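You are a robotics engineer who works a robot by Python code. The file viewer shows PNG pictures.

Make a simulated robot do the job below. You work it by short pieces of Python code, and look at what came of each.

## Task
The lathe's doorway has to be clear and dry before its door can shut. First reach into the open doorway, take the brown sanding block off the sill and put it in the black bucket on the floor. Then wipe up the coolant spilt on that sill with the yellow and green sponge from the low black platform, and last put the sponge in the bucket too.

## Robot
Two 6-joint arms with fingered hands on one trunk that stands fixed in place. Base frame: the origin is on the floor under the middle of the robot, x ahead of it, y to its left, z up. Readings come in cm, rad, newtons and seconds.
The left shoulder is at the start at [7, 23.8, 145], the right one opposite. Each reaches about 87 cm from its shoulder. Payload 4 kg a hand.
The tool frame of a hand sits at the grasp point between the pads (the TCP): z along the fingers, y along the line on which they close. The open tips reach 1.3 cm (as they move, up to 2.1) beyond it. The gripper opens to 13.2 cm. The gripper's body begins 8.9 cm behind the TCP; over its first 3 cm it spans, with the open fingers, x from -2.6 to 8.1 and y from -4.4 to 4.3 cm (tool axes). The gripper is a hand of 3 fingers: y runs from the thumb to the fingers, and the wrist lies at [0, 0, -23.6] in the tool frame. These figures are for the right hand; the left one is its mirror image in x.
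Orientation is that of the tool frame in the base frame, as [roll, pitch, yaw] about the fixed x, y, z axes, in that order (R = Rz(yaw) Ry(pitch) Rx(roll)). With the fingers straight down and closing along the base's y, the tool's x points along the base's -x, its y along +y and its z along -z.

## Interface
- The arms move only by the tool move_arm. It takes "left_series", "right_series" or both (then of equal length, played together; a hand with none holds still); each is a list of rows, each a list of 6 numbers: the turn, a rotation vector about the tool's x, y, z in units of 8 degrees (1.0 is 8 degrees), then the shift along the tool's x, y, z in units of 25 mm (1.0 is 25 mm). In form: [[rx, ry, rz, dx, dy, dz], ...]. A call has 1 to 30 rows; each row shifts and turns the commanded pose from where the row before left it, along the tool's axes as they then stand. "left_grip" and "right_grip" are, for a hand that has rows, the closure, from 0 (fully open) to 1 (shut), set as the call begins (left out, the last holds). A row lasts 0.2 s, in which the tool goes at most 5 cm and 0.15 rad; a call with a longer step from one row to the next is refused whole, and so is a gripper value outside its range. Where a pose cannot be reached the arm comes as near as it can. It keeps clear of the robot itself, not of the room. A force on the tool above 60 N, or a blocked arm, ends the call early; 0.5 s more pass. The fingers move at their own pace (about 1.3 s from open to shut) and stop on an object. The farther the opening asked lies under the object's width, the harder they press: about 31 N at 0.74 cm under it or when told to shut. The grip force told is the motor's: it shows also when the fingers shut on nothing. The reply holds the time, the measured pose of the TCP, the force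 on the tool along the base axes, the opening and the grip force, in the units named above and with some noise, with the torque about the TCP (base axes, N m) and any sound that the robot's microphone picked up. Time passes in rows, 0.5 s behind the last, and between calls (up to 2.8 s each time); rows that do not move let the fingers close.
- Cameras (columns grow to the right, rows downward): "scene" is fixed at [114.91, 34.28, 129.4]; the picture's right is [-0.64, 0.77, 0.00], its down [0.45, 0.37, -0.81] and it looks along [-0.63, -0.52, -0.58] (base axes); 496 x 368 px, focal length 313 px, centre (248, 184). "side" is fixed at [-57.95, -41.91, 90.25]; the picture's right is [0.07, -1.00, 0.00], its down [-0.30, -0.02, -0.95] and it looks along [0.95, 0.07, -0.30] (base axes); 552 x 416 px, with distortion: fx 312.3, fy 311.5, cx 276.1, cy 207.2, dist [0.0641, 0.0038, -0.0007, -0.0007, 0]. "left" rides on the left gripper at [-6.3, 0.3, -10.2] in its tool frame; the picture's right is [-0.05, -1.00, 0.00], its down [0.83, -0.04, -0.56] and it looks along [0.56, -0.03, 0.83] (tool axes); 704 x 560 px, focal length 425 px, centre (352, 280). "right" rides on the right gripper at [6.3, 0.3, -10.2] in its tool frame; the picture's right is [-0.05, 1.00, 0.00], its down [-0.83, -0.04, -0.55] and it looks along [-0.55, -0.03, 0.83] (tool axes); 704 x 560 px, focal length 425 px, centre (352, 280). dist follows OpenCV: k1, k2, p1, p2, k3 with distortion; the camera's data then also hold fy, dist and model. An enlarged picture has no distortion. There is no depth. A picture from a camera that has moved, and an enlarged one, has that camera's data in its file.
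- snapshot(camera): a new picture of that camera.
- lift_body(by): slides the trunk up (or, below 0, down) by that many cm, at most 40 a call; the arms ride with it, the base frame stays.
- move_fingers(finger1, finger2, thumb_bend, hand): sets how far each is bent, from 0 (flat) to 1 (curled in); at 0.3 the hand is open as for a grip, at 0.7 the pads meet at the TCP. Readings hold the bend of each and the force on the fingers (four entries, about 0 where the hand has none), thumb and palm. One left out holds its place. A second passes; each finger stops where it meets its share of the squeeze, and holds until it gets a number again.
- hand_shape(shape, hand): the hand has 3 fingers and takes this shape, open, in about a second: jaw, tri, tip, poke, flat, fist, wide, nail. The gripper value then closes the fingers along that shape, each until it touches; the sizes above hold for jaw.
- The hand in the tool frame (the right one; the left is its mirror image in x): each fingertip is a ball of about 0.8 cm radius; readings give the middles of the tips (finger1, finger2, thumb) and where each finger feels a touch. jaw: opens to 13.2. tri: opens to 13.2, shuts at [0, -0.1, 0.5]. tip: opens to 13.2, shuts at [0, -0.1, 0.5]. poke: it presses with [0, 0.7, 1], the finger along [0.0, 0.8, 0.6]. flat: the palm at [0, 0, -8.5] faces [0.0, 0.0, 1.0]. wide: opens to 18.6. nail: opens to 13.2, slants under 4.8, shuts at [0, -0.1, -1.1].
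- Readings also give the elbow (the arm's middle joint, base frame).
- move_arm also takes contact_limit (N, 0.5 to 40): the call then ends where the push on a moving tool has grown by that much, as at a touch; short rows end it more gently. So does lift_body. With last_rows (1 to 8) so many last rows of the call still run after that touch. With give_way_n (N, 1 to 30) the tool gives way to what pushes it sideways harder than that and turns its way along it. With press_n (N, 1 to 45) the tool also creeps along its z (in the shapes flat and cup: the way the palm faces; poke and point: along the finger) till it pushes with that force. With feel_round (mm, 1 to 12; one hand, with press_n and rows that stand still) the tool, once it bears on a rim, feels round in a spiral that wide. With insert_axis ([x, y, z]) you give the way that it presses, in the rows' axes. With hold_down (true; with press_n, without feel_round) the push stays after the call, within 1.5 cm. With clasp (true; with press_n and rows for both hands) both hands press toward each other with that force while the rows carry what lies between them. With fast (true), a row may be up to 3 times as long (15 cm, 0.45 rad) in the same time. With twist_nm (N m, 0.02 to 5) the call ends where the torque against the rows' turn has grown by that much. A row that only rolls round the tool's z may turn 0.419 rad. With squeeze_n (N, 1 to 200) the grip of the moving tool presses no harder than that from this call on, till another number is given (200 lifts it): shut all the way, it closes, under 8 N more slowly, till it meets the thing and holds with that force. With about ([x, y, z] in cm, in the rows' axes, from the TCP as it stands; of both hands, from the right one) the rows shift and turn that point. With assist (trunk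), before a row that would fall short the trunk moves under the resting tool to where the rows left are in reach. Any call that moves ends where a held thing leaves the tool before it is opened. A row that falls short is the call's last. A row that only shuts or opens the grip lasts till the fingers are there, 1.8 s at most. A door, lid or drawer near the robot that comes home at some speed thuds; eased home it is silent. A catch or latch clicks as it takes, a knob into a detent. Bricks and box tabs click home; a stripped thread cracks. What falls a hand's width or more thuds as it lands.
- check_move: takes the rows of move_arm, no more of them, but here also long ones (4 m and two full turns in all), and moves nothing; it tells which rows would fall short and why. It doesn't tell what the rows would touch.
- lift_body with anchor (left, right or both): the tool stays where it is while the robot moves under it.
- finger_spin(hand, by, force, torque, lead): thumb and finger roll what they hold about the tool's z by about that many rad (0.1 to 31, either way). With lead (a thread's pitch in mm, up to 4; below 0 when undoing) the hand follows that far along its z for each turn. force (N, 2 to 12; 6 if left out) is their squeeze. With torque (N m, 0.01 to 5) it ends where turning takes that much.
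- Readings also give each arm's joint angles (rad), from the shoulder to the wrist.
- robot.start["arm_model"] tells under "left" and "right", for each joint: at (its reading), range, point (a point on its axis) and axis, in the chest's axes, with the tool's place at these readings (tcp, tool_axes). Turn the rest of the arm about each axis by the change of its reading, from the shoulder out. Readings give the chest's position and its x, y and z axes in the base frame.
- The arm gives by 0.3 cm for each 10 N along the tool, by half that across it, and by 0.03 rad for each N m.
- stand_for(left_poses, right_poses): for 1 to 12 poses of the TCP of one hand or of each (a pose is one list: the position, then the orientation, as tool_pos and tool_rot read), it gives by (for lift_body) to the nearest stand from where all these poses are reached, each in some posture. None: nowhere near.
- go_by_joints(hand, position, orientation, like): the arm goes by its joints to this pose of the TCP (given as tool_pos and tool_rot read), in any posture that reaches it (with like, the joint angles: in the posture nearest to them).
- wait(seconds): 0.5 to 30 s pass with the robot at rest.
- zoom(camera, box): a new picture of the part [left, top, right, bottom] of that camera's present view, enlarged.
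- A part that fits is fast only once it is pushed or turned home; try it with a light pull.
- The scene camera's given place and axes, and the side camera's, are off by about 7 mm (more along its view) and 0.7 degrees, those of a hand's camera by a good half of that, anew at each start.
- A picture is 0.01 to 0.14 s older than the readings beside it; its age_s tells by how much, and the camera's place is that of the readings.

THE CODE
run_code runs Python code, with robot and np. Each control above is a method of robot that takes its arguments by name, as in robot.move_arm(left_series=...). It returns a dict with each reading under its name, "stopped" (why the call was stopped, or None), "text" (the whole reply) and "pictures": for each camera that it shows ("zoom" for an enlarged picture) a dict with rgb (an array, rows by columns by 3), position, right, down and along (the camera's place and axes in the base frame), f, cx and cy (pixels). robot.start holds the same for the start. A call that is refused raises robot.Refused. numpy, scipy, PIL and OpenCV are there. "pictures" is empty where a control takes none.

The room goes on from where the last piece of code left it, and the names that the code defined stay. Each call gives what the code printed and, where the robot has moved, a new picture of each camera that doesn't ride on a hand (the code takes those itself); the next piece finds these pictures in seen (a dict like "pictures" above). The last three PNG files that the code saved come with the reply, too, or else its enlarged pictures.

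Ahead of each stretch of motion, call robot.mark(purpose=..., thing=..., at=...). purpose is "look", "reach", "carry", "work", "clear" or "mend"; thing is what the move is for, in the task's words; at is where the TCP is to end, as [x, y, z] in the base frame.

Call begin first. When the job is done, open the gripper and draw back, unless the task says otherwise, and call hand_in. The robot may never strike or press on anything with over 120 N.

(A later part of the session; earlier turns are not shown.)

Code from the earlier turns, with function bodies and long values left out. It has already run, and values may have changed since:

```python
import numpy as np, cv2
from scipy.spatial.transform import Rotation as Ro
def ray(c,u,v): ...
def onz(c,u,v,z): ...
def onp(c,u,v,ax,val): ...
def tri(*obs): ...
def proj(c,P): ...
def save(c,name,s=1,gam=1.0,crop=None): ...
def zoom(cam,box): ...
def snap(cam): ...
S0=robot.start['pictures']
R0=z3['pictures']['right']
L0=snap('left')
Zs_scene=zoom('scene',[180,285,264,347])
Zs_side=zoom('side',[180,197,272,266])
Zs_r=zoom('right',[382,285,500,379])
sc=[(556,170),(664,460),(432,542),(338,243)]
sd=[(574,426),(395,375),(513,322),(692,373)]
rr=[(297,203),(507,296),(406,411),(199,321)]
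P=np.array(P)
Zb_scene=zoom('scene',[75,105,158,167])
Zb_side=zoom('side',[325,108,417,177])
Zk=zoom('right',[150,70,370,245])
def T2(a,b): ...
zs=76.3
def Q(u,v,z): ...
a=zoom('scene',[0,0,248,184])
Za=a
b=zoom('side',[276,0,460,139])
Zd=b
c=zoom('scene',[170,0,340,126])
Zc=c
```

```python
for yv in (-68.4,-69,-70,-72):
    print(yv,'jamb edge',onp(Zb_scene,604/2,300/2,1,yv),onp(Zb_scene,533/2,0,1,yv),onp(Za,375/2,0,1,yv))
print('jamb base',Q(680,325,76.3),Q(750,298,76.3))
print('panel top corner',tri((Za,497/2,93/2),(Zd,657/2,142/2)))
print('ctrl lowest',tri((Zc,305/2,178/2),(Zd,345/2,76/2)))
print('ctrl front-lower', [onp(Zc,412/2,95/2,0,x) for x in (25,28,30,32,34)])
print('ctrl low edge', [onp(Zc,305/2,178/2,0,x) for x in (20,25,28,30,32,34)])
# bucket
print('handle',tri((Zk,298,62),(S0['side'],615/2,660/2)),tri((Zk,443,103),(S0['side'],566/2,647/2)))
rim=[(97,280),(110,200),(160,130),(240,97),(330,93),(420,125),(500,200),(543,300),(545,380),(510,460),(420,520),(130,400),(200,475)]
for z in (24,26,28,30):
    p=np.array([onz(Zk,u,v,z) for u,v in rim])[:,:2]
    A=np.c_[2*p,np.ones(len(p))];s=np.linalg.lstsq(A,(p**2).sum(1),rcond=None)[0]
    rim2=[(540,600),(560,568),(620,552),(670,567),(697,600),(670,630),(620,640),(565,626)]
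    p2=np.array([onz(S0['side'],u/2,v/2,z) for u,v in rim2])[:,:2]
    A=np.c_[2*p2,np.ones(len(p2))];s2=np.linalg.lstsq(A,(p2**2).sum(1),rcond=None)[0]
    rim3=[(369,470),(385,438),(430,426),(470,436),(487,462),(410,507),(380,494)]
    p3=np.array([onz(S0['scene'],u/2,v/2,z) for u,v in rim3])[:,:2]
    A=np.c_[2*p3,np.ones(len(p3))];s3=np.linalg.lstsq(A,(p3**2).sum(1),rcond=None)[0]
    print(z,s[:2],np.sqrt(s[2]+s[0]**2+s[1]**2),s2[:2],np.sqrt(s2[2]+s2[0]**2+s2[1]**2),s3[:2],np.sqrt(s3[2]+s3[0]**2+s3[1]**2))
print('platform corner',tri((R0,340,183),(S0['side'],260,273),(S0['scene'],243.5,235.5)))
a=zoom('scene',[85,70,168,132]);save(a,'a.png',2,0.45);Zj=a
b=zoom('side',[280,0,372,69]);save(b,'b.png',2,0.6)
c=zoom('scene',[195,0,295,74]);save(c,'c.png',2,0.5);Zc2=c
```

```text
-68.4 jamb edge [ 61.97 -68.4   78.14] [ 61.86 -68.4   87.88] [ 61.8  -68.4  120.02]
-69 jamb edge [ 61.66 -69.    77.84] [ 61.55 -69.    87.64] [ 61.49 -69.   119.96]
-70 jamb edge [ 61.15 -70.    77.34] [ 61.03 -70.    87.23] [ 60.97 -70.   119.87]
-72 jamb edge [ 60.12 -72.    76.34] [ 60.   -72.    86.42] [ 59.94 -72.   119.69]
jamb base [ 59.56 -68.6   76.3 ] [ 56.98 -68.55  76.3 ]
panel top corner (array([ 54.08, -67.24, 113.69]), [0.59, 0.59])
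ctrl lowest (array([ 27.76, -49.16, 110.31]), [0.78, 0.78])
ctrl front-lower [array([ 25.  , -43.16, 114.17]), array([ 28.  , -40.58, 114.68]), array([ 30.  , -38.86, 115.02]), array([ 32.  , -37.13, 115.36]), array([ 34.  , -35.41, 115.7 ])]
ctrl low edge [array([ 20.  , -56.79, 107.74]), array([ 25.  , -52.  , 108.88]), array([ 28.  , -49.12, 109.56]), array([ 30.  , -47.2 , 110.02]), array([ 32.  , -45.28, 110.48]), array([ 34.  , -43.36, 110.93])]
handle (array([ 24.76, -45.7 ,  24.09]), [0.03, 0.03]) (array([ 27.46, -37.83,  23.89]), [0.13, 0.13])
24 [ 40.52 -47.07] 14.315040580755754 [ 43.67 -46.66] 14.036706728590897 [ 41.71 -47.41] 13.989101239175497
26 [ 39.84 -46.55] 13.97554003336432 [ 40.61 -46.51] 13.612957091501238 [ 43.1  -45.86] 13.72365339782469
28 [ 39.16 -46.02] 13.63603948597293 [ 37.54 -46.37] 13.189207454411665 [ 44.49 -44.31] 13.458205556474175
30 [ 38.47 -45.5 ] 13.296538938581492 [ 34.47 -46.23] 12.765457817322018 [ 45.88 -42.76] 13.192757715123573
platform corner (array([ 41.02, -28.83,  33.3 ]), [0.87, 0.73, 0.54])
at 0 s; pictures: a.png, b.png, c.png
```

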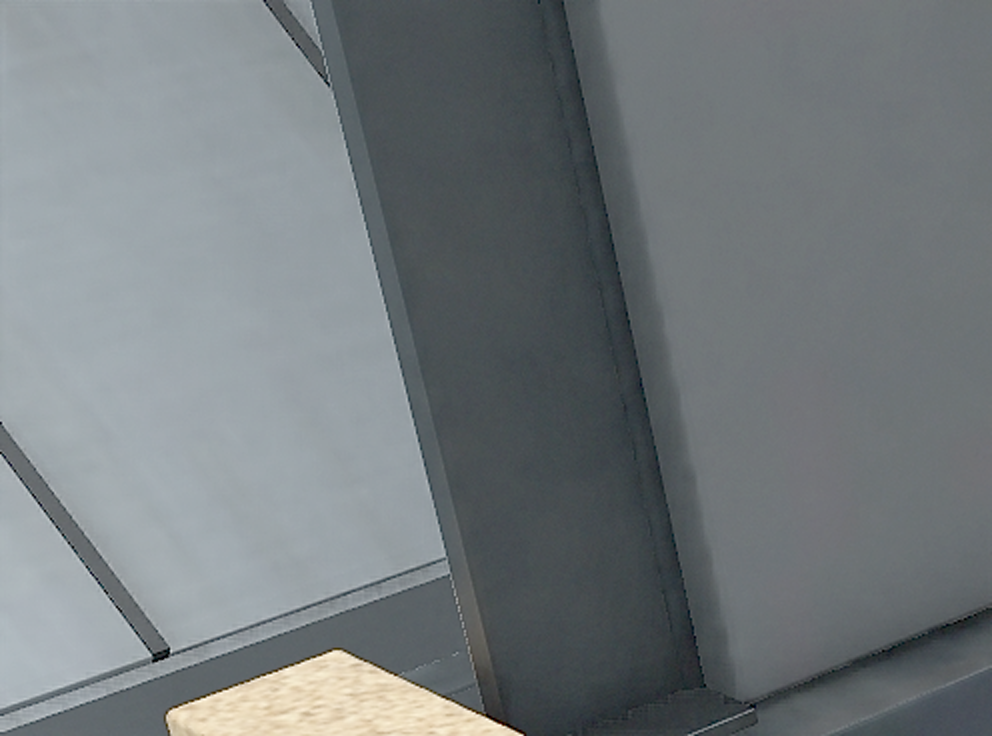

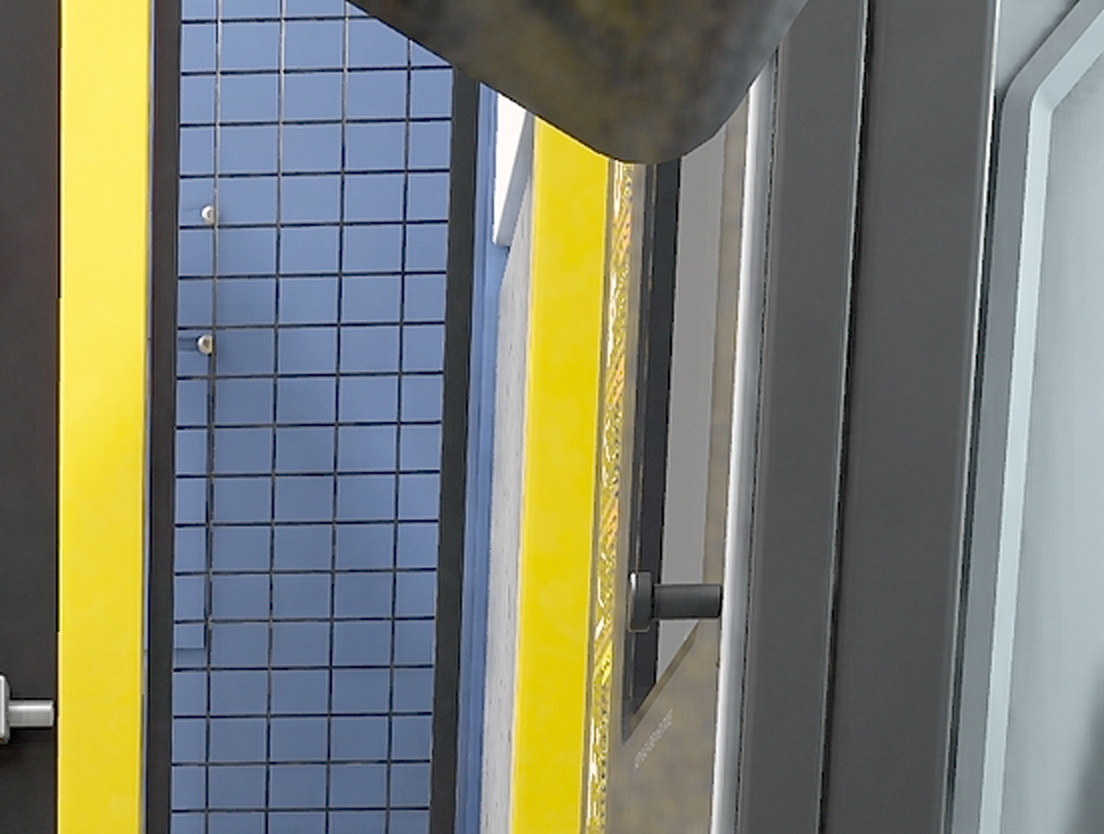

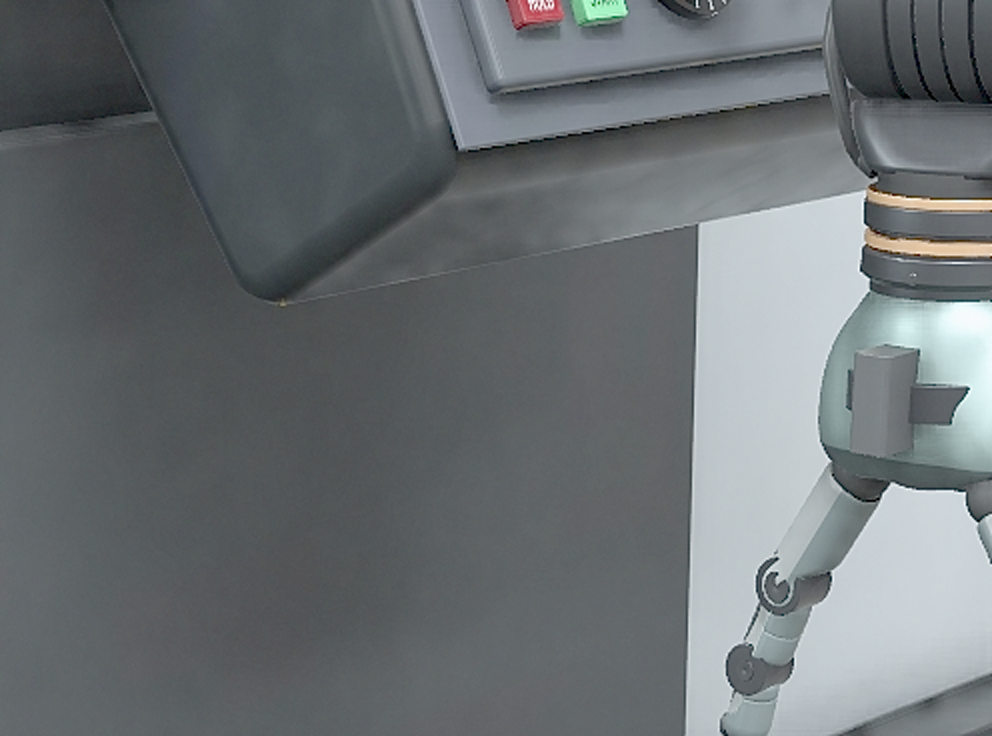

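```python
from scipy.optimize import least_squares
AM=robot.start['arm_model']
def fk(side,q,h,pts=False):
    m=AM[side];R=np.eye(3);t=np.zeros(3);out=[]
    for i in range(7):
        p=np.array(m['point'][i]);out.append(R@p+t)
        a=np.array(m['axis'][i],float)
        if np.linalg.norm(a)<.5: continue
        Ri=Ro.from_rotvec(a/np.linalg.norm(a)*(q[i]-m['at'][i])).as_matrix()
        t=t+R@(p-Ri@p);R=R@Ri
    off=np.array([0.15,0,h-0.1])
    P=R@np.array(m['tcp'])+t+off;RR=R@np.array(m['tool_axes']).T
    return (P,RR,np.array(out)+off) if pts else (P,RR)
IDX=[0,1,3,4,5,6]
def ik(side,P,R,h,q0):
    m=AM[side];lo=np.array([m['range'][i][0] for i in IDX]);hi=np.array([m['range'][i][1] for i in IDX]);lo[2]=0.19
    def full(x):
        q=np.zeros(7);q[IDX]=x;return q
    def f(x):
        p,r=fk(side,full(x),h);return np.r_[p-P,20*Ro.from_matrix(r@R.T).as_rotvec()]
    s=least_squares(f,np.clip(np.array(q0)[IDX],lo+1e-3,hi-1e-3),bounds=(lo,hi))
    return full(s.x),float(np.linalg.norm(s.fun))
def ik_all(side,P,R,h):
    sols=[]
    for q5 in (-2,-0.7,0.7,2):
        for q6 in (-1,1):
            for q7 in (-2,0,2):
                q,e=ik(side,P,R,h,[0.8,0.4,0,1,q5,q6,q7])
                if e<0.05 and not any(np.abs(q-s).max()<0.05 for s in sols): sols.append(q)
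    return sols
def Rh(head,tilt,camtop=True,roll=0):
    f,t=np.radians([head,tilt]);hv=np.array([np.cos(f),np.sin(f),0]);up=np.array([0,0,1.])
    z=hv*np.sin(t)-up*np.cos(t);x=hv*np.cos(t)+up*np.sin(t)
    if not camtop:x=-x
    R=np.c_[x,np.cross(z,x),z]
    return Ro.from_rotvec(hv*np.radians(roll)).as_matrix()@R
print(fk('right',robot.start['right_joint angles'],145))
for ct in (True,False):
  for hd,tl in ((-85,45),(-82,40),(-85,50)):
    print('block',ct,hd,tl,ik_all('right',np.array([66,-65.8,78.4]),Rh(hd,tl,ct),96))
print('sponge',ik_all('right',np.array([75,-10,36.2]),Rh(60,48),69))
print('wipe',ik_all('right',np.array([73,-68.5,78.6]),Rh(-38,48),95))
for hd in (-90,-30,30,90,180): print('bucket',hd,ik_all('right',np.array([41,-46.7,7]),Rh(hd,0),72))
a=zoom('side',[180,0,290,90]);save(a,'a.png',2,0.7);Zh=a
b=zoom('scene',[360,50,480,165]);save(b,'b.png',2,0.7);Zh2=b
```

```text
(array([ 17.98, -25.27,  98.26]), array([[-1.,  0.,  0.],
       [ 0.,  1.,  0.],
       [-0.,  0., -1.]]))
block True -85 45 [array([ 1.26,  0.43,  0.  ,  0.54, -0.56, -1.44,  2.63]), array([ 1.26,  0.43,  0.  ,  0.54,  2.58,  1.44, -0.51])]
block True -82 40 [array([ 1.29,  0.46,  0.  ,  0.53, -0.46, -1.45,  2.54]), array([ 1.29,  0.46,  0.  ,  0.53,  2.69,  1.45, -0.6 ])]
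block True -85 50 [array([ 1.18,  0.42,  0.  ,  0.64, -0.62, -1.44,  2.65]), array([ 1.18,  0.42,  0.  ,  0.64,  2.52,  1.44, -0.5 ])]
block False -85 45 [array([ 1.26,  0.43,  0.  ,  0.54, -0.56, -1.44, -0.51]), array([1.26, 0.43, 0.  , 0.54, 2.58, 1.44, 2.63])]
block False -82 40 [array([ 1.29,  0.46,  0.  ,  0.53, -0.46, -1.45, -0.6 ]), array([1.29, 0.46, 0.  , 0.53, 2.68, 1.45, 2.54])]
block False -85 50 [array([ 1.18,  0.42,  0.  ,  0.64, -0.62, -1.44, -0.5 ]), array([1.19, 0.42, 0.  , 0.64, 2.52, 1.44, 2.65])]
sponge [array([ 0.93,  0.03,  0.  ,  0.72, -2.38,  1.27, -2.72]), array([ 0.93,  0.03,  0.  ,  0.73,  0.77, -1.27,  0.42])]
wipe [array([ 1.17,  0.61,  0.  ,  0.65,  0.1 , -1.05,  1.75])]
bucket -90 [array([ 0.12,  0.47,  0.  ,  1.04, -2.64,  1.22, -0.25]), array([ 0.12,  0.47,  0.  ,  1.04,  0.5 , -1.22,  2.89])]
bucket -30 [array([ 0.12,  0.47,  0.  ,  1.04, -2.64,  1.22, -1.3 ]), array([ 0.12,  0.47,  0.  ,  1.04,  0.5 , -1.22,  1.85])]
bucket 30 [array([ 0.12,  0.47,  0.  ,  1.04, -2.64,  1.22, -2.34]), array([ 0.12,  0.47,  0.  ,  1.04,  0.5 , -1.22,  0.8 ])]
bucket 90 [array([ 0.12,  0.47,  0.  ,  1.04,  0.5 , -1.22, -0.25]), array([ 0.12,  0.47,  0.  ,  1.04, -2.64,  1.22,  2.89])]
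bucket 180 [array([ 0.12,  0.47,  0.  ,  1.04,  0.5 , -1.22, -1.82]), array([ 0.12,  0.47,  0.  ,  1.04, -2.64,  1.22,  1.32])]
at 0 s; pictures: a.png, b.png
```

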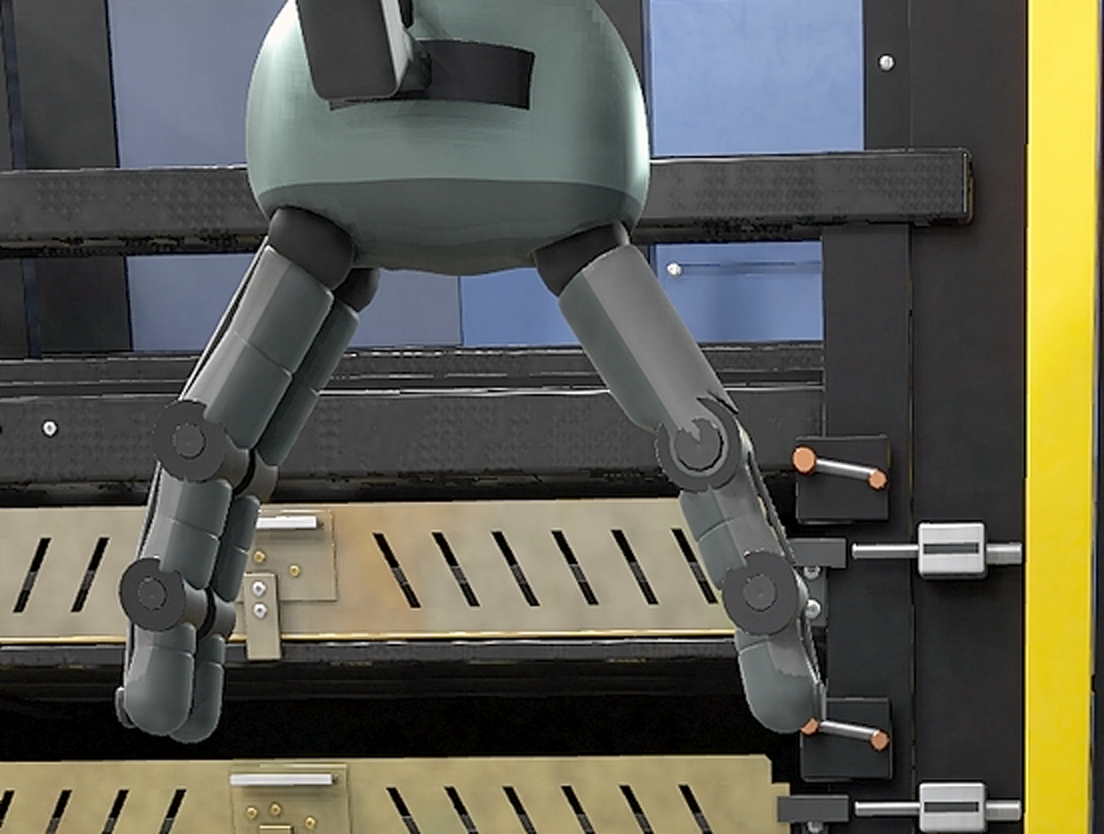

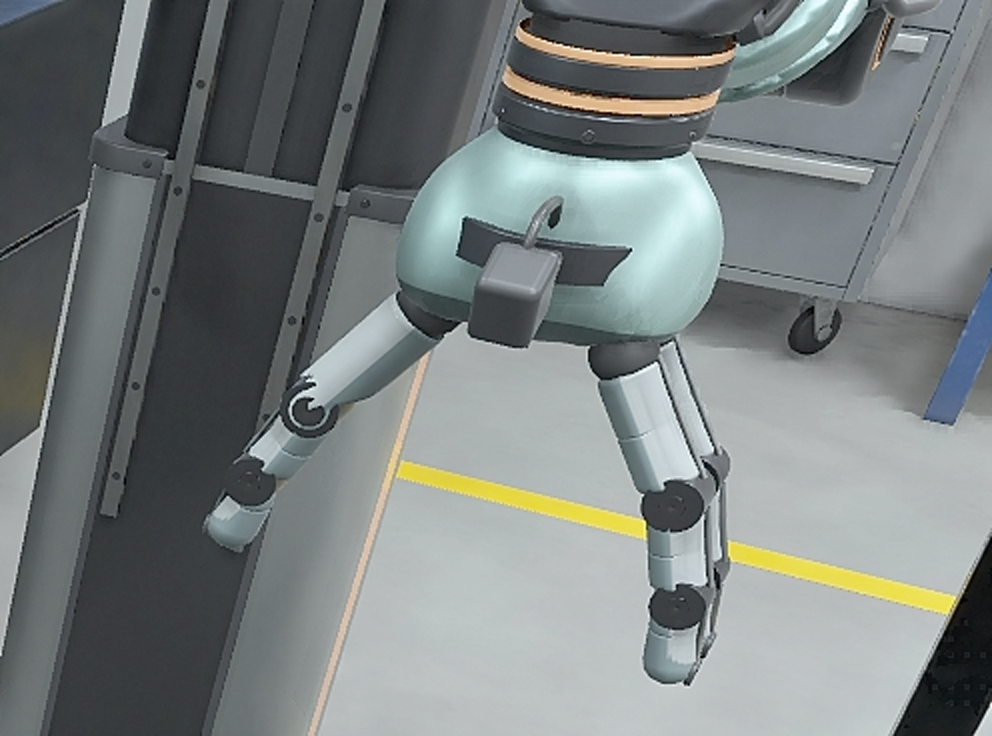

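```python
print('frame feet',onz(L0,232,163,0),onz(L0,245,267,0),onz(L0,281,350,0),onz(L0,52,150,0))
print('base estop',tri((L0,404,195),(S0['scene'],352,259)))
print('sponge h',onp(Zs_side,575/2,497/2,0,71.0),onp(Zs_side,575/2,423/2,0,71.0))
def Rof(r,side): return Ro.from_euler('xyz',r[side+'_tool_rot']).as_matrix()
def Pof(r,side): return np.array(r[side+'_tool_pos'],float)
def rows_from(P0,R0_,poses):
    rows=[];P,R=np.array(P0,float),R0_
    for p,r in poses:
        rv=Ro.from_matrix(R.T@r).as_rotvec();d=R.T@(np.array(p)-P)
        rows.append([float(x) for x in np.r_[np.degrees(rv)/8,d/2.5]]);P,R=np.array(p),r
    return rows
def ease(n,a=0.25):
    t=(np.arange(n)+.5)/n;v=np.minimum(1,np.minimum(t,1-t)/a+0.15) if a>0 else np.ones(n)
    return np.cumsum(v)/v.sum()
from scipy.spatial.transform import Slerp
from scipy.interpolate import PchipInterpolator
def path(keys,vmax=3.8,wmax=0.125,a=0.2,n=None):
    Ps=np.array([k[0] for k in keys],float);Rs=Ro.from_matrix([k[1] for k in keys])
    seg=[max(np.linalg.norm(Ps[i+1]-Ps[i])/vmax,(Rs[i].inv()*Rs[i+1]).magnitude()/wmax,1e-3) for i in range(len(keys)-1)]
    s=np.r_[0,np.cumsum(seg)];fp=PchipInterpolator(s,Ps) if len(keys)>2 else (lambda x:Ps[0]+(Ps[1]-Ps[0])*x/s[-1]);fr=Slerp(s,Rs)
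    m=n or max(1,int(np.ceil(s[-1]/(1-0.75*a))))
    while True:
        u=np.minimum(ease(m,a)*s[-1],s[-1]);out=[(fp(x),fr(x).as_matrix()) for x in u]
        rw=np.array(rows_from(Ps[0],keys[0][1],out))
        if n or (np.linalg.norm(rw[:,3:],axis=1).max()*2.5<4.9 and np.radians(np.linalg.norm(rw[:,:3],axis=1).max()*8)<0.148): return out
        m+=1
BOX={'panel':([-30,-70,108],[29,-39.5,170]),'lathe':([-150,-200,0],[250,-62.3,76.5]),'wall':([-150,-75,76],[54.2,-67,200]),'jamb':([54,-69.6,76],[61.7,-68.3,200]),'platform':([40.5,-29.3,0],[200,100,34.2])}
def dbox(p,b): return np.linalg.norm(np.maximum(0,np.maximum(np.array(b[0])-p,p-np.array(b[1]))),axis=-1)
BK=np.array([41,-46.7])
def clear(side,q,h):
    P,R,J=fk(side,q,h,True);t=np.linspace(0,1,12)[:,None]
    parts={'upper':(J[1]+t*(J[3]-J[1]),6.5),'fore':(J[3]+t*(J[5]-J[3]),5.5),'hand':(J[5]+t*(P-10*R[:,2]-J[5]),4.8),'cam':((P+R@np.array([6.3*(1 if side=='right' else -1),0.3,-11]))[None],2.6)}
    res={}
    for pn,(pp,rad) in parts.items():
        for bn,b in BOX.items(): res[pn+'-'+bn]=dbox(pp,b).min()-rad
        rr_=np.linalg.norm(pp[:,:2]-BK,axis=1);zz=np.clip(pp[:,2],0,25.7)
        res[pn+'-bucket']=np.hypot(rr_-(9.8+zz/25.7*3.0),pp[:,2]-zz).min()-rad
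    return res
def sim(side,poses,h,q0,show=4):
    q=np.array(q0);worst={};emax=0;hs=np.broadcast_to(h,len(poses));Qs=[]
    for (p,r),hh in zip(poses,hs):
        q,e=ik(side,p,r,hh,q);emax=max(emax,e);Qs.append(q)
        for k,v in clear(side,q,hh).items(): worst[k]=min(worst.get(k,99),v)
    Qs=np.array(Qs)
    print(len(poses),'rows err',round(emax,2),'q',q,'maxstep',np.abs(np.diff(np.vstack([q0,Qs]),axis=0)).max().round(2),[(k,round(float(v),1)) for k,v in sorted(worst.items(),key=lambda x:x[1])[:show]])
    return q
st=robot.start
I1=(np.array([56,-44,93.]),Rh(-78,14,False))
pr=path([(Pof(st,'right')-[0,0,9],Rof(st,'right')),(np.array([40,-30,91.]),Rh(-42,4,False)),I1])
q1=sim('right',pr,136,st['right_joint angles'])
q2=sim('right',[I1]*20,np.linspace(136,96,20),q1)
G=(np.array([65.95,-65.5,79.0]),Rh(-84,42,False))
q3=sim('right',path([I1,(G[0]+[-0.8,7,6],G[1]),G]),96,q2,8)
for q in ([0.5,0,0,1.9,0,-1.2,1.571],[0.45,0,0,2.0,0,-1.1,1.571],[0.35,0,0,2.1,0,-1.0,1.571]):
    P_,R_,J_=fk('left',q,69,True);print(P_,R_[:,2],J_[3],J_[5])
```

```text
frame feet [11.72 52.96  0.  ] [-20.07  52.4   -0.  ] [-53.39  42.98   0.  ] [12.73 98.36  0.  ]
base estop (array([14.71, 10.77, 23.14]), [0.16, 0.16])
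sponge h [ 71.   -10.79  34.32] [ 71.   -10.93  37.31]
14 rows err 0.0 q [ 0.49  0.35  0.    1.32  0.08 -1.75 -0.35] maxstep 0.14 [('upper-panel', -1.8), ('fore-panel', -1.4), ('hand-panel', 8.0), ('cam-panel', 13.9)]
20 rows err 11.23 q [ 0.79  0.96  0.    1.85  0.98 -2.01 -0.06] maxstep 0.1 [('upper-panel', -2.4), ('fore-panel', -1.9), ('hand-panel', 7.9), ('upper-lathe', 8.6)]
9 rows err 11.15 q [ 1.29  0.44  0.    0.54 -0.51 -1.47 -0.56] maxstep 1.46 [('upper-panel', 4.1), ('hand-jamb', 5.3), ('fore-panel', 5.4), ('hand-lathe', 5.7), ('cam-lathe', 8.3), ('hand-wall', 8.9), ('upper-lathe', 9.4), ('hand-panel', 9.7)]
[70.57 23.8  54.97] [ 0.93 -0.   -0.36] [25.04 23.79 42.27] [48.54 23.79 63.52]
[69.16 23.8  58.64] [ 0.98  0.   -0.22] [23.69 23.79 41.4 ] [46.1  23.79 63.8 ]
[66.72 23.8  59.45] [ 0.99  0.   -0.12] [20.85 23.79 39.87] [43.26 23.79 62.28]
at 0 s; pictures: none, as the robot has not moved
```

```python
I1=(np.array([68,-33,91.]),Rh(-35,40,False))
pr=path([(Pof(st,'right')-[0,0,9],Rof(st,'right')),I1])
q1=sim('right',pr,136,st['right_joint angles'])
q2=sim('right',[I1]*20,np.linspace(136,96,20),q1)
G=(np.array([65.95,-65.5,79.0]),Rh(-84,42,False))
PG=(G[0]-9*G[1][:,2],G[1])
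q3=sim('right',path([I1,PG]),96,q2,8)
q3=sim('right',path([PG,G]),96,q3,8)
LP=(np.array([61,23.75,136-21.]),Rh(0,52,True))
pl=path([(Pof(st,'left')-[0,0,9],Rof(st,'left')),LP],n=len(pr))
ql=sim('left',pl,136,st['left_joint angles'])
print(sorted(clear('left',ql,68).items(),key=lambda x:x[1])[:4])
print(robot.stand_for(right_poses=[list(G[0])+list(Ro.from_matrix(G[1]).as_euler('xyz'))]))
```

```text
16 rows err 0.0 q [ 0.46  0.01  0.    1.23 -0.41 -1.12 -0.89] maxstep 0.14 [('upper-panel', 3.4), ('fore-panel', 4.4), ('hand-panel', 8.6), ('cam-panel', 13.9)]
20 rows err 0.0 q [ 1.08  0.01  0.    1.52 -0.4  -1.97 -1.25] maxstep 0.06 [('upper-panel', 8.9), ('fore-panel', 9.9), ('hand-panel', 25.8), ('cam-panel', 32.2)]
9 rows err 0.0 q [ 1.26  0.37  0.    0.84 -0.55 -1.74 -0.64] maxstep 0.16 [('hand-jamb', 10.9), ('upper-panel', 11.7), ('hand-wall', 12.8), ('hand-lathe', 14.3), ('fore-panel', 14.6), ('cam-lathe', 17.2), ('cam-jamb', 18.4), ('fore-jamb', 19.1)]
3 rows err 0.0 q [ 1.29  0.44  0.    0.54 -0.51 -1.47 -0.56] maxstep 0.14 [('hand-jamb', 5.3), ('hand-lathe', 5.7), ('cam-lathe', 8.3), ('hand-wall', 8.9), ('upper-panel', 10.3), ('cam-jamb', 12.6), ('fore-panel', 13.1), ('fore-jamb', 13.2)]
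16 rows err 1.43 q [ 0.34 -0.    0.    2.13 -0.   -1.56 -1.57] maxstep 0.27 [('upper-panel', 44.3), ('fore-panel', 45.3), ('hand-panel', 51.2), ('cam-panel', 55.1)]
[('cam-platform', np.float64(12.007809257521687)), ('fore-platform', np.float64(12.097367616504936)), ('upper-platform', np.float64(14.04660758083806)), ('hand-platform', np.float64(14.156617277468104))]
{'stopped': None, 'text': 'by: None', 'by': None, 'pictures': {}}
at 0 s; pictures: scene, side
```

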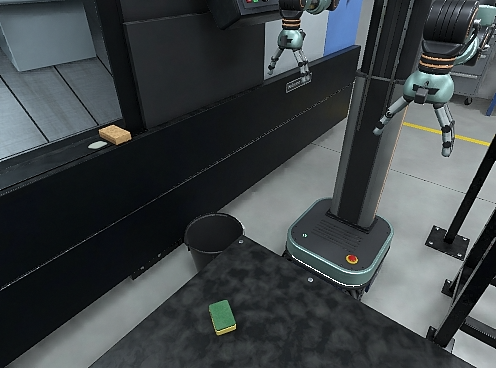

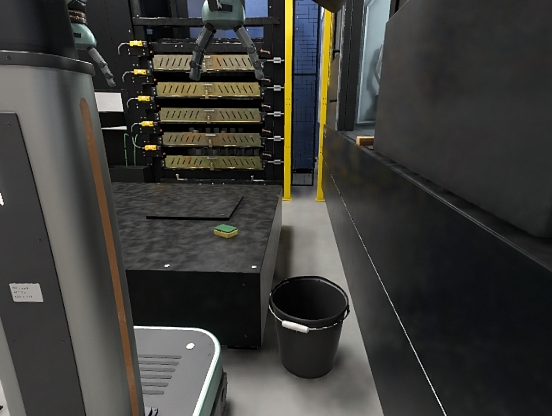

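```python
def pl6(P,R): return [float(x) for x in list(P)+list(Ro.from_matrix(R).as_euler('xyz'))]
def wd(P,R): w=P-23.6*R[:,2];return round(float(np.hypot(w[0]-7.05,w[1]+23.75)),1),round(w[2],1)
for hd,tl in ((-84,42),(-84,50),(-84,60),(-80,50),(-75,50),(-70,50),(-60,50),(-40,50),(-80,70),(-88,70),(-88,80)):
    R_=Rh(hd,tl,False);print(hd,tl,wd(G[0],R_),robot.stand_for(right_poses=[pl6(G[0],R_)])['text'])
r=robot.check_move(right_series=rows_from(Pof(st,'right'),Rof(st,'right'),[I1,G]));print(r['text'])
```

```text
-84 42 (62.9, np.float64(96.5)) by: None
-84 50 (61.8, np.float64(94.2)) by: None
-84 60 (60.7, np.float64(90.8)) by: None
-80 50 (60.7, np.float64(94.2)) by: None
-75 50 (59.4, np.float64(94.2)) by: -50.0
-70 50 (58.2, np.float64(94.2)) by: -50.0
-60 50 (56.3, np.float64(94.2)) by: -50.0
-40 50 (54.2, np.float64(94.2)) by: -50.0
-80 70 (58.5, np.float64(87.1)) by: -50.0
-88 70 (61.3, np.float64(87.1)) by: None
-88 80 (61.0, np.float64(83.1)) by: None
right hand would fall short: row 2 (row 2: the arm is stretched; short by 25.3 cm and 0.628 rad; the last pose is in reach with the trunk moved by -40.0 cm; with assist the robot looks for a place from which the rows are in reach)
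right fingertips at the last pose, as now bent (base frame): [[73.1, -64.2, 77.9], [73.3, -66.0, 79.5], [58.4, -66.6, 78.8]]
at 0 s; pictures: scene, side
```

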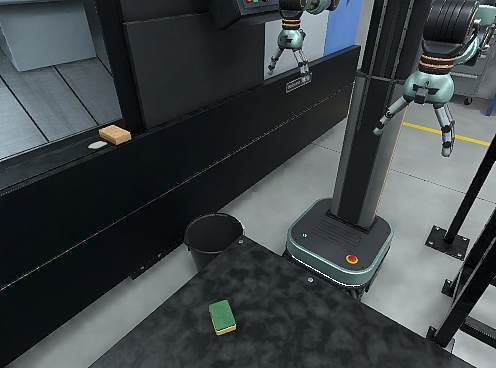

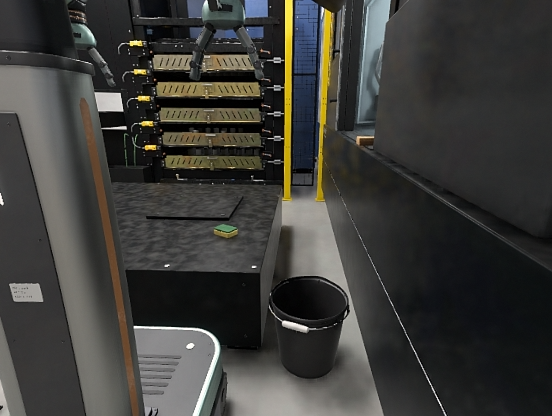

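```python
def chk(poses,h,cur,side='right'):
    dz=cur['chest position'][2]-h
    pp=[(np.array(p)+[0,0,dz],r) for p,r in poses]
    r=robot.check_move(**{side+'_series':rows_from(Pof(cur,side),Rof(cur,side),pp)});print(r['text'].split('\n')[0]);return r
I1=(np.array([70,-33,90.]),Rh(-35,44,False))
chk([(I1[0]+[0,0,-40],I1[1]),I1,PG,G],96,st)
for d in (0.5,1,1.5): chk([(I1[0]+[0,0,-40],I1[1]),I1,PG,G,(G[0]+[d,0,0],G[1])],96,st)
for tl in (45,50,55):
  for x in (73,75,77):
    W=(np.array([x,-68.5,78.8]),Rh(-36,tl));print(tl,x,wd(*W),end=' ')
    chk([(I1[0]+[0,0,-40],I1[1]),I1,(np.array([72,-33,88.]),Rh(0,tl)),W],94,st)
```

```text
every row is in reach
every row is in reach
every row is in reach
right hand would fall short: row 5 (row 5: the arm is stretched; short by 0.4 cm and 0.0 rad; no clear posture reaches the last pose from here; it does with the tool turned by [0.017, -0.192, 0.175] rad about the base axes; with assist the robot looks for a place from which the rows are in reach)
45 73 (63.0, np.float64(95.5)) every row is in reach
45 75 (64.7, np.float64(95.5)) right hand would fall short: row 4 (row 4: the arm is stretched; short by 1.4 cm and 0.017 rad; no clear posture reaches the last pose from here; it does with the tool turned by [-0.314, -0.419, 0.0] rad about the base axes; with assist the robot looks for a place from which the rows are in reach)
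45 77 (66.4, np.float64(95.5)) right hand would fall short: row 4 (row 4: the arm is stretched; short by 4.2 cm and 0.07 rad; no clear posture reaches the last pose from here; with assist the robot looks for a place from which the rows are in reach)
50 73 (61.6, np.float64(94.0)) every row is in reach
50 75 (63.3, np.float64(94.0)) every row is in reach
50 77 (65.0, np.float64(94.0)) right hand would fall short: row 4 (row 4: the arm is stretched; short by 1.8 cm and 0.035 rad; no clear posture reaches the last pose from here; with assist the robot looks for a place from which the rows are in reach)
55 73 (60.4, np.float64(92.3)) every row is in reach
55 75 (62.1, np.float64(92.3)) every row is in reach
55 77 (63.8, np.float64(92.3)) every row is in reach
at 0 s; pictures: scene, side
```

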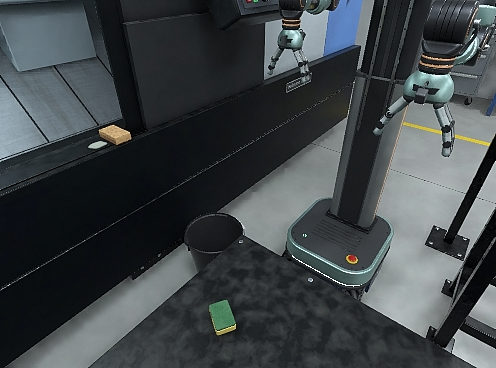

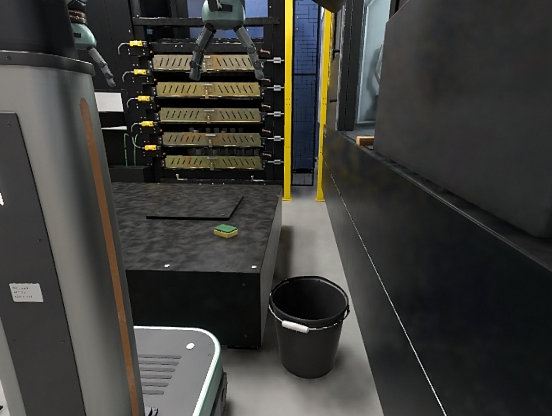

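```python
LP=(np.array([60,23.75,136-23.]),Rh(0,50,False))
pr=path([(Pof(st,'right')-[0,0,9],Rof(st,'right')),I1])
pl=path([(Pof(st,'left')-[0,0,9],Rof(st,'left')),LP],n=len(pr))
q1=sim('right',pr,136,st['right_joint angles']);q2=sim('right',[I1]*20,np.linspace(136,96,20),q1)
ql=sim('left',pl,136,st['left_joint angles']);print(sorted(clear('left',ql,68).items(),key=lambda x:x[1])[:2])
def show(r,side='right'):
    print('t',r['clock'],'stop',r['stopped'],'P',r[side+'_tool_pos'],'rot',r[side+'_tool_rot'],'F',r[side+'_contact_force'],'T',r[side+'_wrist_torque'],'w',r[side+'_gripper_width'],'gf',r[side+'_finger_force'],'ff',r[side+'_finger forces'],'tips',r[side+'_fingertips'],'q',r[side+'_joint angles'],'chest',r['chest position'])
    known=('clock','left_','right_','trunk travel','chest ')
    ex=[l for l in r['text'].split('\n') if not l.startswith(known)]
    if ex: print('  >>',ex)
assert abs(q2[5])<1.98
robot.mark(purpose='reach',thing='brown sanding block',at=[float(x) for x in G[0]])
r=robot.lift_body(by=-9);show(r)
pr=path([(Pof(r,'right'),Rof(r,'right')),I1]);pl=path([(Pof(r,'left'),Rof(r,'left')),LP],n=len(pr))
r=robot.move_arm(right_series=rows_from(Pof(r,'right'),Rof(r,'right'),pr),left_series=rows_from(Pof(r,'left'),Rof(r,'left'),pl),right_grip=0.36);show(r);show(r,'left')
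if r['stopped'] is None:
    r=robot.lift_body(by=-min(40,r['chest position'][2]-96),anchor='right');show(r)
C1=snap('right');save(C1,'c.png',1,0.7)
```

```text
17 rows err 0.0 q [ 0.5  -0.    0.    1.1  -0.5  -0.99 -0.81] maxstep 0.15 [('upper-panel', 3.5), ('fore-panel', 4.5), ('hand-panel', 8.8), ('cam-panel', 13.9)]
20 rows err 0.0 q [ 1.05 -0.    0.    1.49 -0.43 -1.85 -1.23] maxstep 0.07 [('upper-panel', 9.3), ('fore-panel', 10.4), ('hand-panel', 27.0), ('upper-lathe', 32.7)]
17 rows err 0.0 q [ 0.29 -0.    0.    2.14 -0.   -1.56  1.57] maxstep 0.04 [('upper-panel', 56.7), ('fore-panel', 57.7), ('hand-panel', 59.7), ('hand-platform', 60.6)]
[('fore-platform', np.float64(12.212488305555596)), ('hand-platform', np.float64(12.427878732294051))]
t 1.7 stop None P [17.93, -25.37, 89.38] rot [-3.141, -0.002, -3.141] F [-0.2, 0.7, 0.6] T [-0.03, -0.03, 0.0] w 13.2 gf 0.0 ff [0.0, 0.0, 0.0, 0.0, 0.1, 0.0] tips [[1.26, 7.36, 0.55], [-1.22, 7.38, 0.53], [0.03, -7.53, 0.43]] q [-0.799, 0.185, 0.0, 2.505, 0.129, -1.698, -1.422] chest [0.15, -0.01, 136.02]
t 6.3 stop None P [70.07, -32.9, 89.99] rot [3.14, 0.768, 2.529] F [0.2, 0.6, 0.0] T [0.01, 0.03, -0.01] w 8.26 gf 0.0 ff [0.0, 0.0, 0.0, 0.1, 0.1, 0.1] tips [[1.2, 4.99, 0.44], [-1.25, 4.99, 0.44], [-0.01, -5.2, 0.45]] q [0.487, -0.003, 0.0, 1.119, -0.497, -0.991, -0.815] chest [0.46, 0.02, 136.01]
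  >> ["left joints allow a turn about the tool's z of: [4.538, -1.396]", "right joints allow a turn about the tool's z of: [3.84, -2.094]"]
t 6.3 stop None P [59.75, 23.8, 112.84] rot [3.138, 0.875, 3.139] F [0.5, -0.3, 0.9] T [-0.03, -0.01, 0.02] w 13.19 gf 0.1 ff [0.1, 0.0, 0.1, 0.0, 0.0, 0.0] tips [[-1.15, 7.33, 0.51], [1.2, 7.38, 0.55], [0.0, -7.48, 0.36]] q [0.276, -0.003, 0.0, 2.161, -0.005, -1.56, 1.567] chest [0.46, 0.02, 136.01]
  >> ["left joints allow a turn about the tool's z of: [4.538, -1.396]", "right joints allow a turn about the tool's z of: [3.84, -2.094]"]
t 12.6 stop None P [69.99, -32.99, 90.3] rot [3.139, 0.766, 2.531] F [-0.1, -0.7, 1.2] T [0.01, 0.04, -0.01] w 8.26 gf 0.1 ff [0.0, 0.0, 0.1, 0.0, 0.0, 0.0] tips [[1.2, 4.99, 0.44], [-1.25, 4.99, 0.44], [-0.01, -5.2, 0.45]] q [1.045, -0.003, 0.0, 1.51, -0.429, -1.857, -1.23] chest [0.48, -0.0, 96.23]
at 13 s; pictures: scene, side, c.png
```

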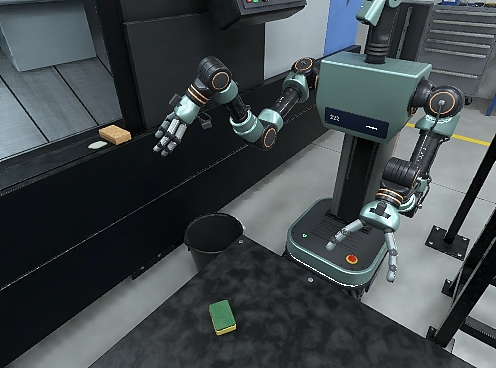

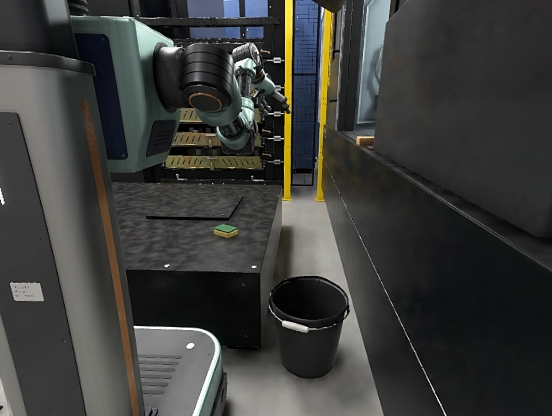

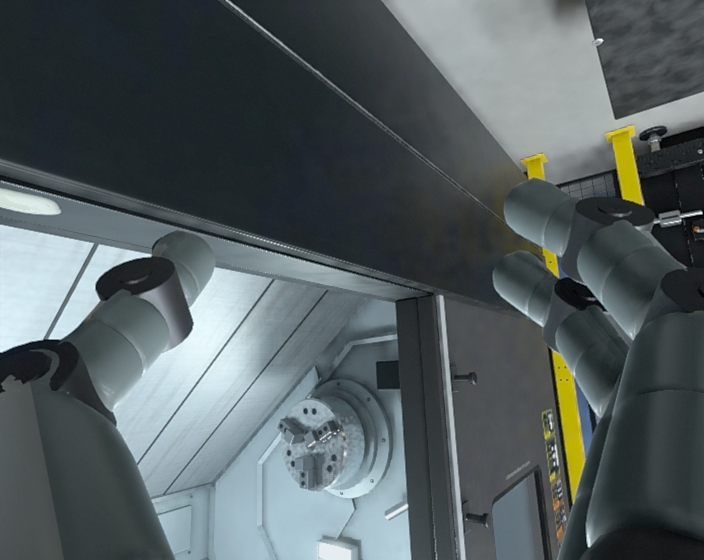

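```python
G=(np.array([65.95,-65.8,78.45]),Rh(-84,42,False))
PG=(G[0]-8*G[1][:,2],G[1])
def cur(r,side='right'): return (Pof(r,side),Rof(r,side))
def go(r,poses,**kw):
    return robot.move_arm(right_series=rows_from(*cur(r),poses),**kw)
p=path([cur(r),PG],vmax=3.2,wmax=0.11)
sim('right',p,96.2,r['right_joint angles'])
r=go(r,p);show(r)
C2=snap('right');save(C2,'c.png',1,0.7)
uv=proj(C2,[66,-68,78]);print(uv)
Z2=zoom('right',[int(uv[0]-160),max(0,int(uv[1]-127)),int(uv[0]+160),max(0,int(uv[1]-127))+254]);save(Z2,'b.png',1.5,0.6)
Z2s=zoom('scene',[75,85,175,159]);save(Z2s,'a.png',2,0.6)
```

```text
11 rows err 0.0 q [ 1.24  0.39  0.    0.82 -0.53 -1.7  -0.62] maxstep 0.12 [('hand-jamb', 10.0), ('upper-panel', 11.6), ('hand-wall', 12.0), ('hand-lathe', 12.7)]
t 16.0 stop None P [65.4, -60.45, 84.34] rot [-3.14, 0.733, 1.676] F [-1.2, 0.0, -0.9] T [-0.03, 0.0, -0.05] w 8.26 gf 0.1 ff [0.0, 0.0, 0.1, 0.0, 0.0, 0.0] tips [[1.2, 4.99, 0.44], [-1.25, 4.99, 0.44], [-0.01, -5.2, 0.45]] q [1.229, 0.387, 0.0, 0.843, -0.527, -1.712, -0.628] chest [0.29, -0.11, 96.15]
  >> ["right joints allow a turn about the tool's z of: [3.491, -2.269]"]
[348.11 186.98]
at 16 s; pictures: scene, side, c.png, b.png, a.png
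```

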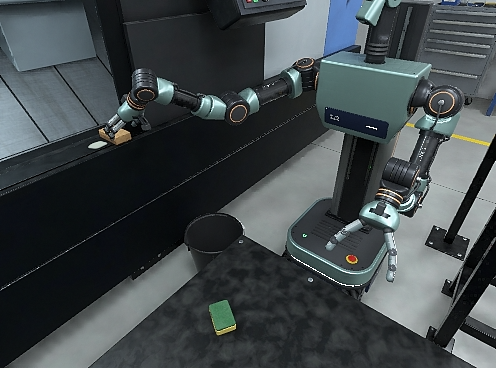

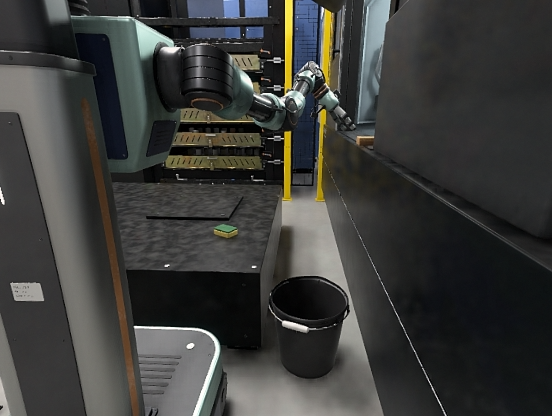

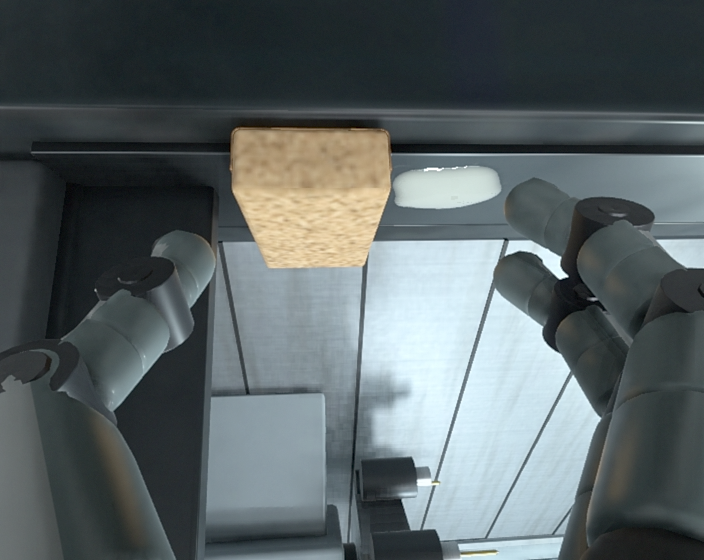

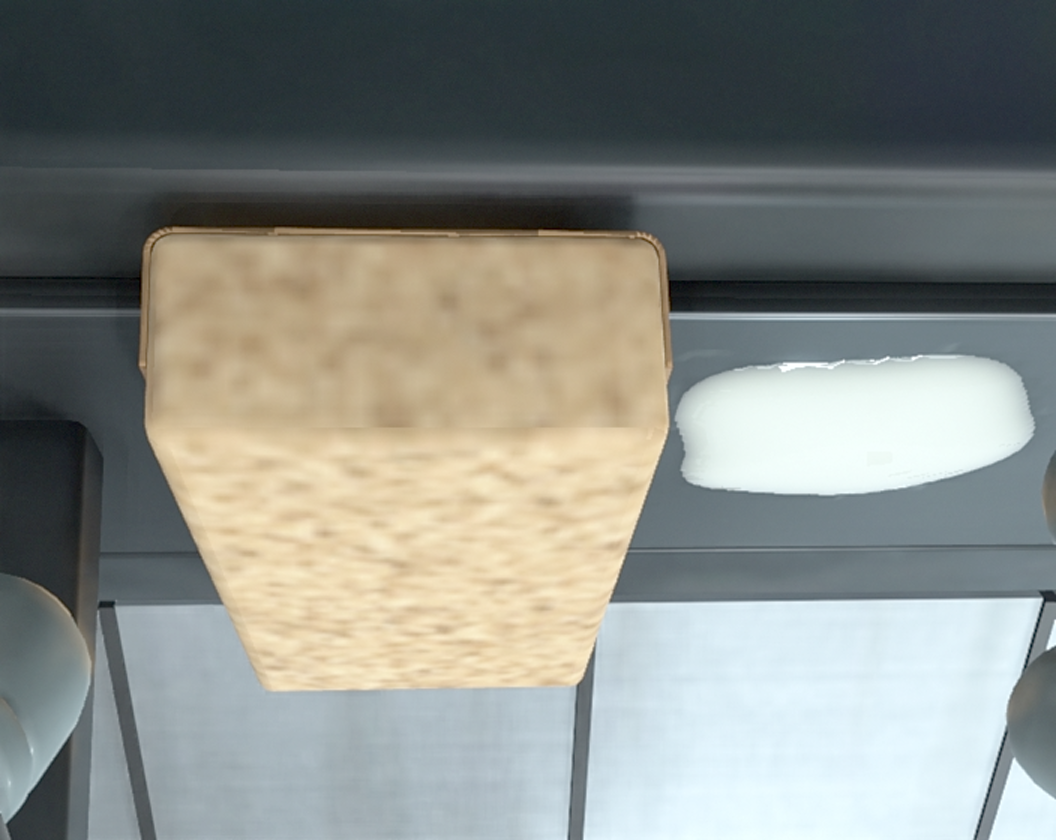

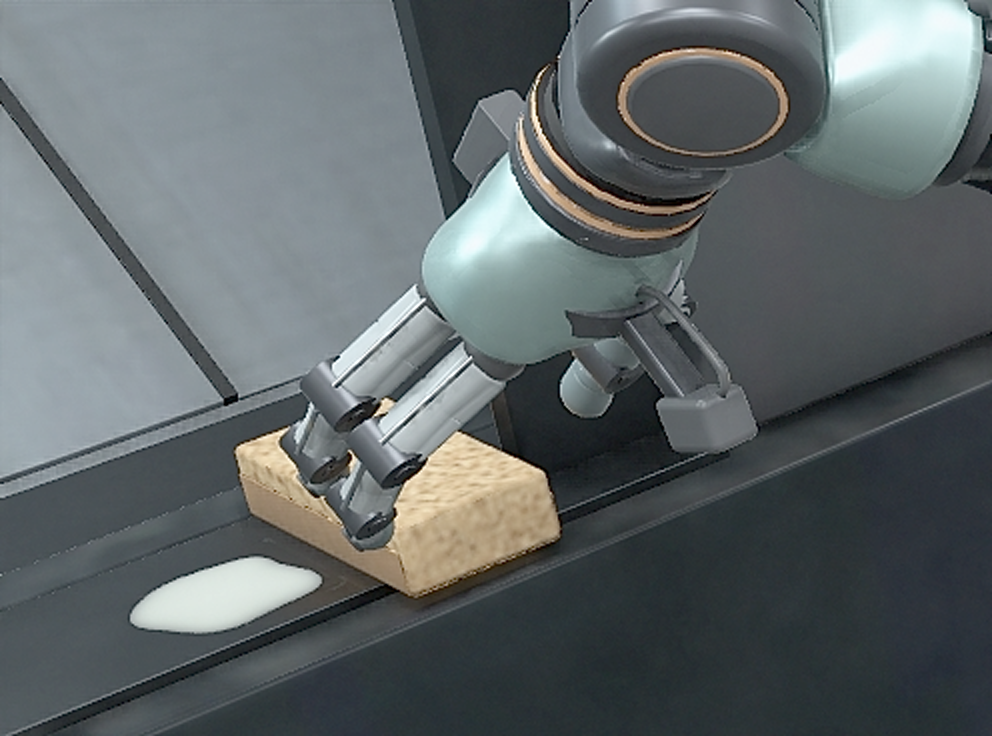

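```python
def H(u,v): return (Z2,u/1.5,v/1.5)
def Sc(u,v): return (Zb_scene,u/2,v/2)
def Sd(u,v): return (Zb_side,u/2,v/2)
print('Ctop',tri(H(146,428),Sc(657,324)),tri(H(146,428),Sd(424,346)),tri(H(146,428),Sc(657,324),Sd(424,346)))
print('Dtop',tri(H(668,428),Sc(480,395)),tri(H(668,428),Sd(385,343)),tri(H(668,428),Sc(480,395),Sd(385,343)))
print('Cbot',tri(H(147,228),Sc(676,404)),tri(H(147,228),Sd(420,453)))
print('Dbot',tri(H(664,230),Sc(498,477)),tri(H(664,230),Sd(380,428)))
print('B',tri(H(265,692),Sc(457,233)),'A',tri(H(583,686),Sc(285,298)))
print('plate c',tri((C2,31,152),Sc(876,290)),tri((C2,31,152),Sd(547,491)))
for z in (76.2,76.5,76.8):
    print(z,'jamb',onz(*H(85,421),z),onz(*H(103,458),z),'plate',onz(*H(800,315),z),onz(*H(800,548),z),'block',onz(*H(147,228),z),onz(*H(664,230),z))
    print('  spill',[onz(*H(u,v),z)[:2] for u,v in ((677,415),(685,480),(830,495),(960,475),(1033,425),(1010,365),(940,355),(730,368))])
# calibrate fixed cams on the finger tips
P_,R_=cur(r)
for t in r['right_fingertips']:
    w=P_+R_@np.array(t);print(w,proj(Z2s,w)*2,proj(C2,w))
```

```text
Ctop (array([ 60.08, -69.24,  76.87]), [0.52, 0.52]) (array([ 61.28, -63.94,  80.23]), [0.11, 0.11]) (array([ 62.01, -64.08,  79.75]), [0.81, 1.08, 0.51])
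Dtop (array([ 67.82, -66.17,  78.42]), [0.52, 0.52]) (array([ 67.36, -63.93,  80.  ]), [0.1, 0.1]) (array([ 68.09, -64.23,  79.51]), [0.76, 0.86, 0.4])
Cbot (array([ 59.8 , -69.82,  73.32]), [0.18, 0.18]) (array([ 61.14, -64.15,  77.22]), [0.1, 0.1])
Dbot (array([ 67.9 , -66.38,  75.38]), [0.34, 0.34]) (array([ 67.48, -64.  ,  77.3 ]), [0.09, 0.09])
B (array([ 61.34, -77.56,  78.5 ]), [0.93, 0.93]) A (array([ 67.88, -76.8 ,  78.74]), [0.83, 0.83])
plate c (array([ 58.09, -58.49,  81.04]), [0.91, 0.91]) (array([ 52.2 , -66.09,  77.18]), [0.1, 0.1])
76.2 jamb [ 58.58 -71.48  76.2 ] [ 58.55 -72.94  76.2 ] plate [ 70.26 -67.95  76.2 ] [ 72.68 -77.62  76.2 ] block [ 60.77 -65.84  76.2 ] [ 67.81 -65.77  76.2 ]
  spill [array([ 68.88, -71.26]), array([ 69.48, -74.  ]), array([ 72.58, -74.75]), array([ 74.94, -73.81]), array([ 75.53, -71.66]), array([ 74.22, -69.48]), array([ 72.9 , -69.15]), array([ 69.5, -69.6])]
76.5 jamb [ 58.74 -70.88  76.5 ] [ 58.71 -72.31  76.5 ] plate [ 70.11 -67.45  76.5 ] [ 72.47 -76.87  76.5 ] block [ 60.87 -65.39  76.5 ] [ 67.72 -65.33  76.5 ]
  spill [array([ 68.77, -70.68]), array([ 69.35, -73.34]), array([ 72.37, -74.07]), array([ 74.67, -73.16]), array([ 75.24, -71.06]), array([ 73.96, -68.93]), array([ 72.68, -68.62]), array([ 69.37, -69.05])]
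76.8 jamb [ 58.9  -70.29  76.8 ] [ 58.87 -71.68  76.8 ] plate [ 69.97 -66.95  76.8 ] [ 72.25 -76.11  76.8 ] block [ 60.97 -64.95  76.8 ] [ 67.64 -64.88  76.8 ]
  spill [array([ 68.66, -70.09]), array([ 69.23, -72.68]), array([ 72.16, -73.39]), array([ 74.4, -72.5]), array([ 74.95, -70.47]), array([ 73.71, -68.39]), array([ 72.47, -68.09]), array([ 69.24, -68.51])]
[ 70.3  -59.34  83.2 ] [401.3  472.47] [529.42 214.99]
[ 70.49 -61.15  84.84] [353.96 414.16] [514.98 288.35]
[ 60.26 -61.3   84.02] [620.29 338.49] [174.53 268.77]
at 16 s; pictures: none, as the robot has not moved
```

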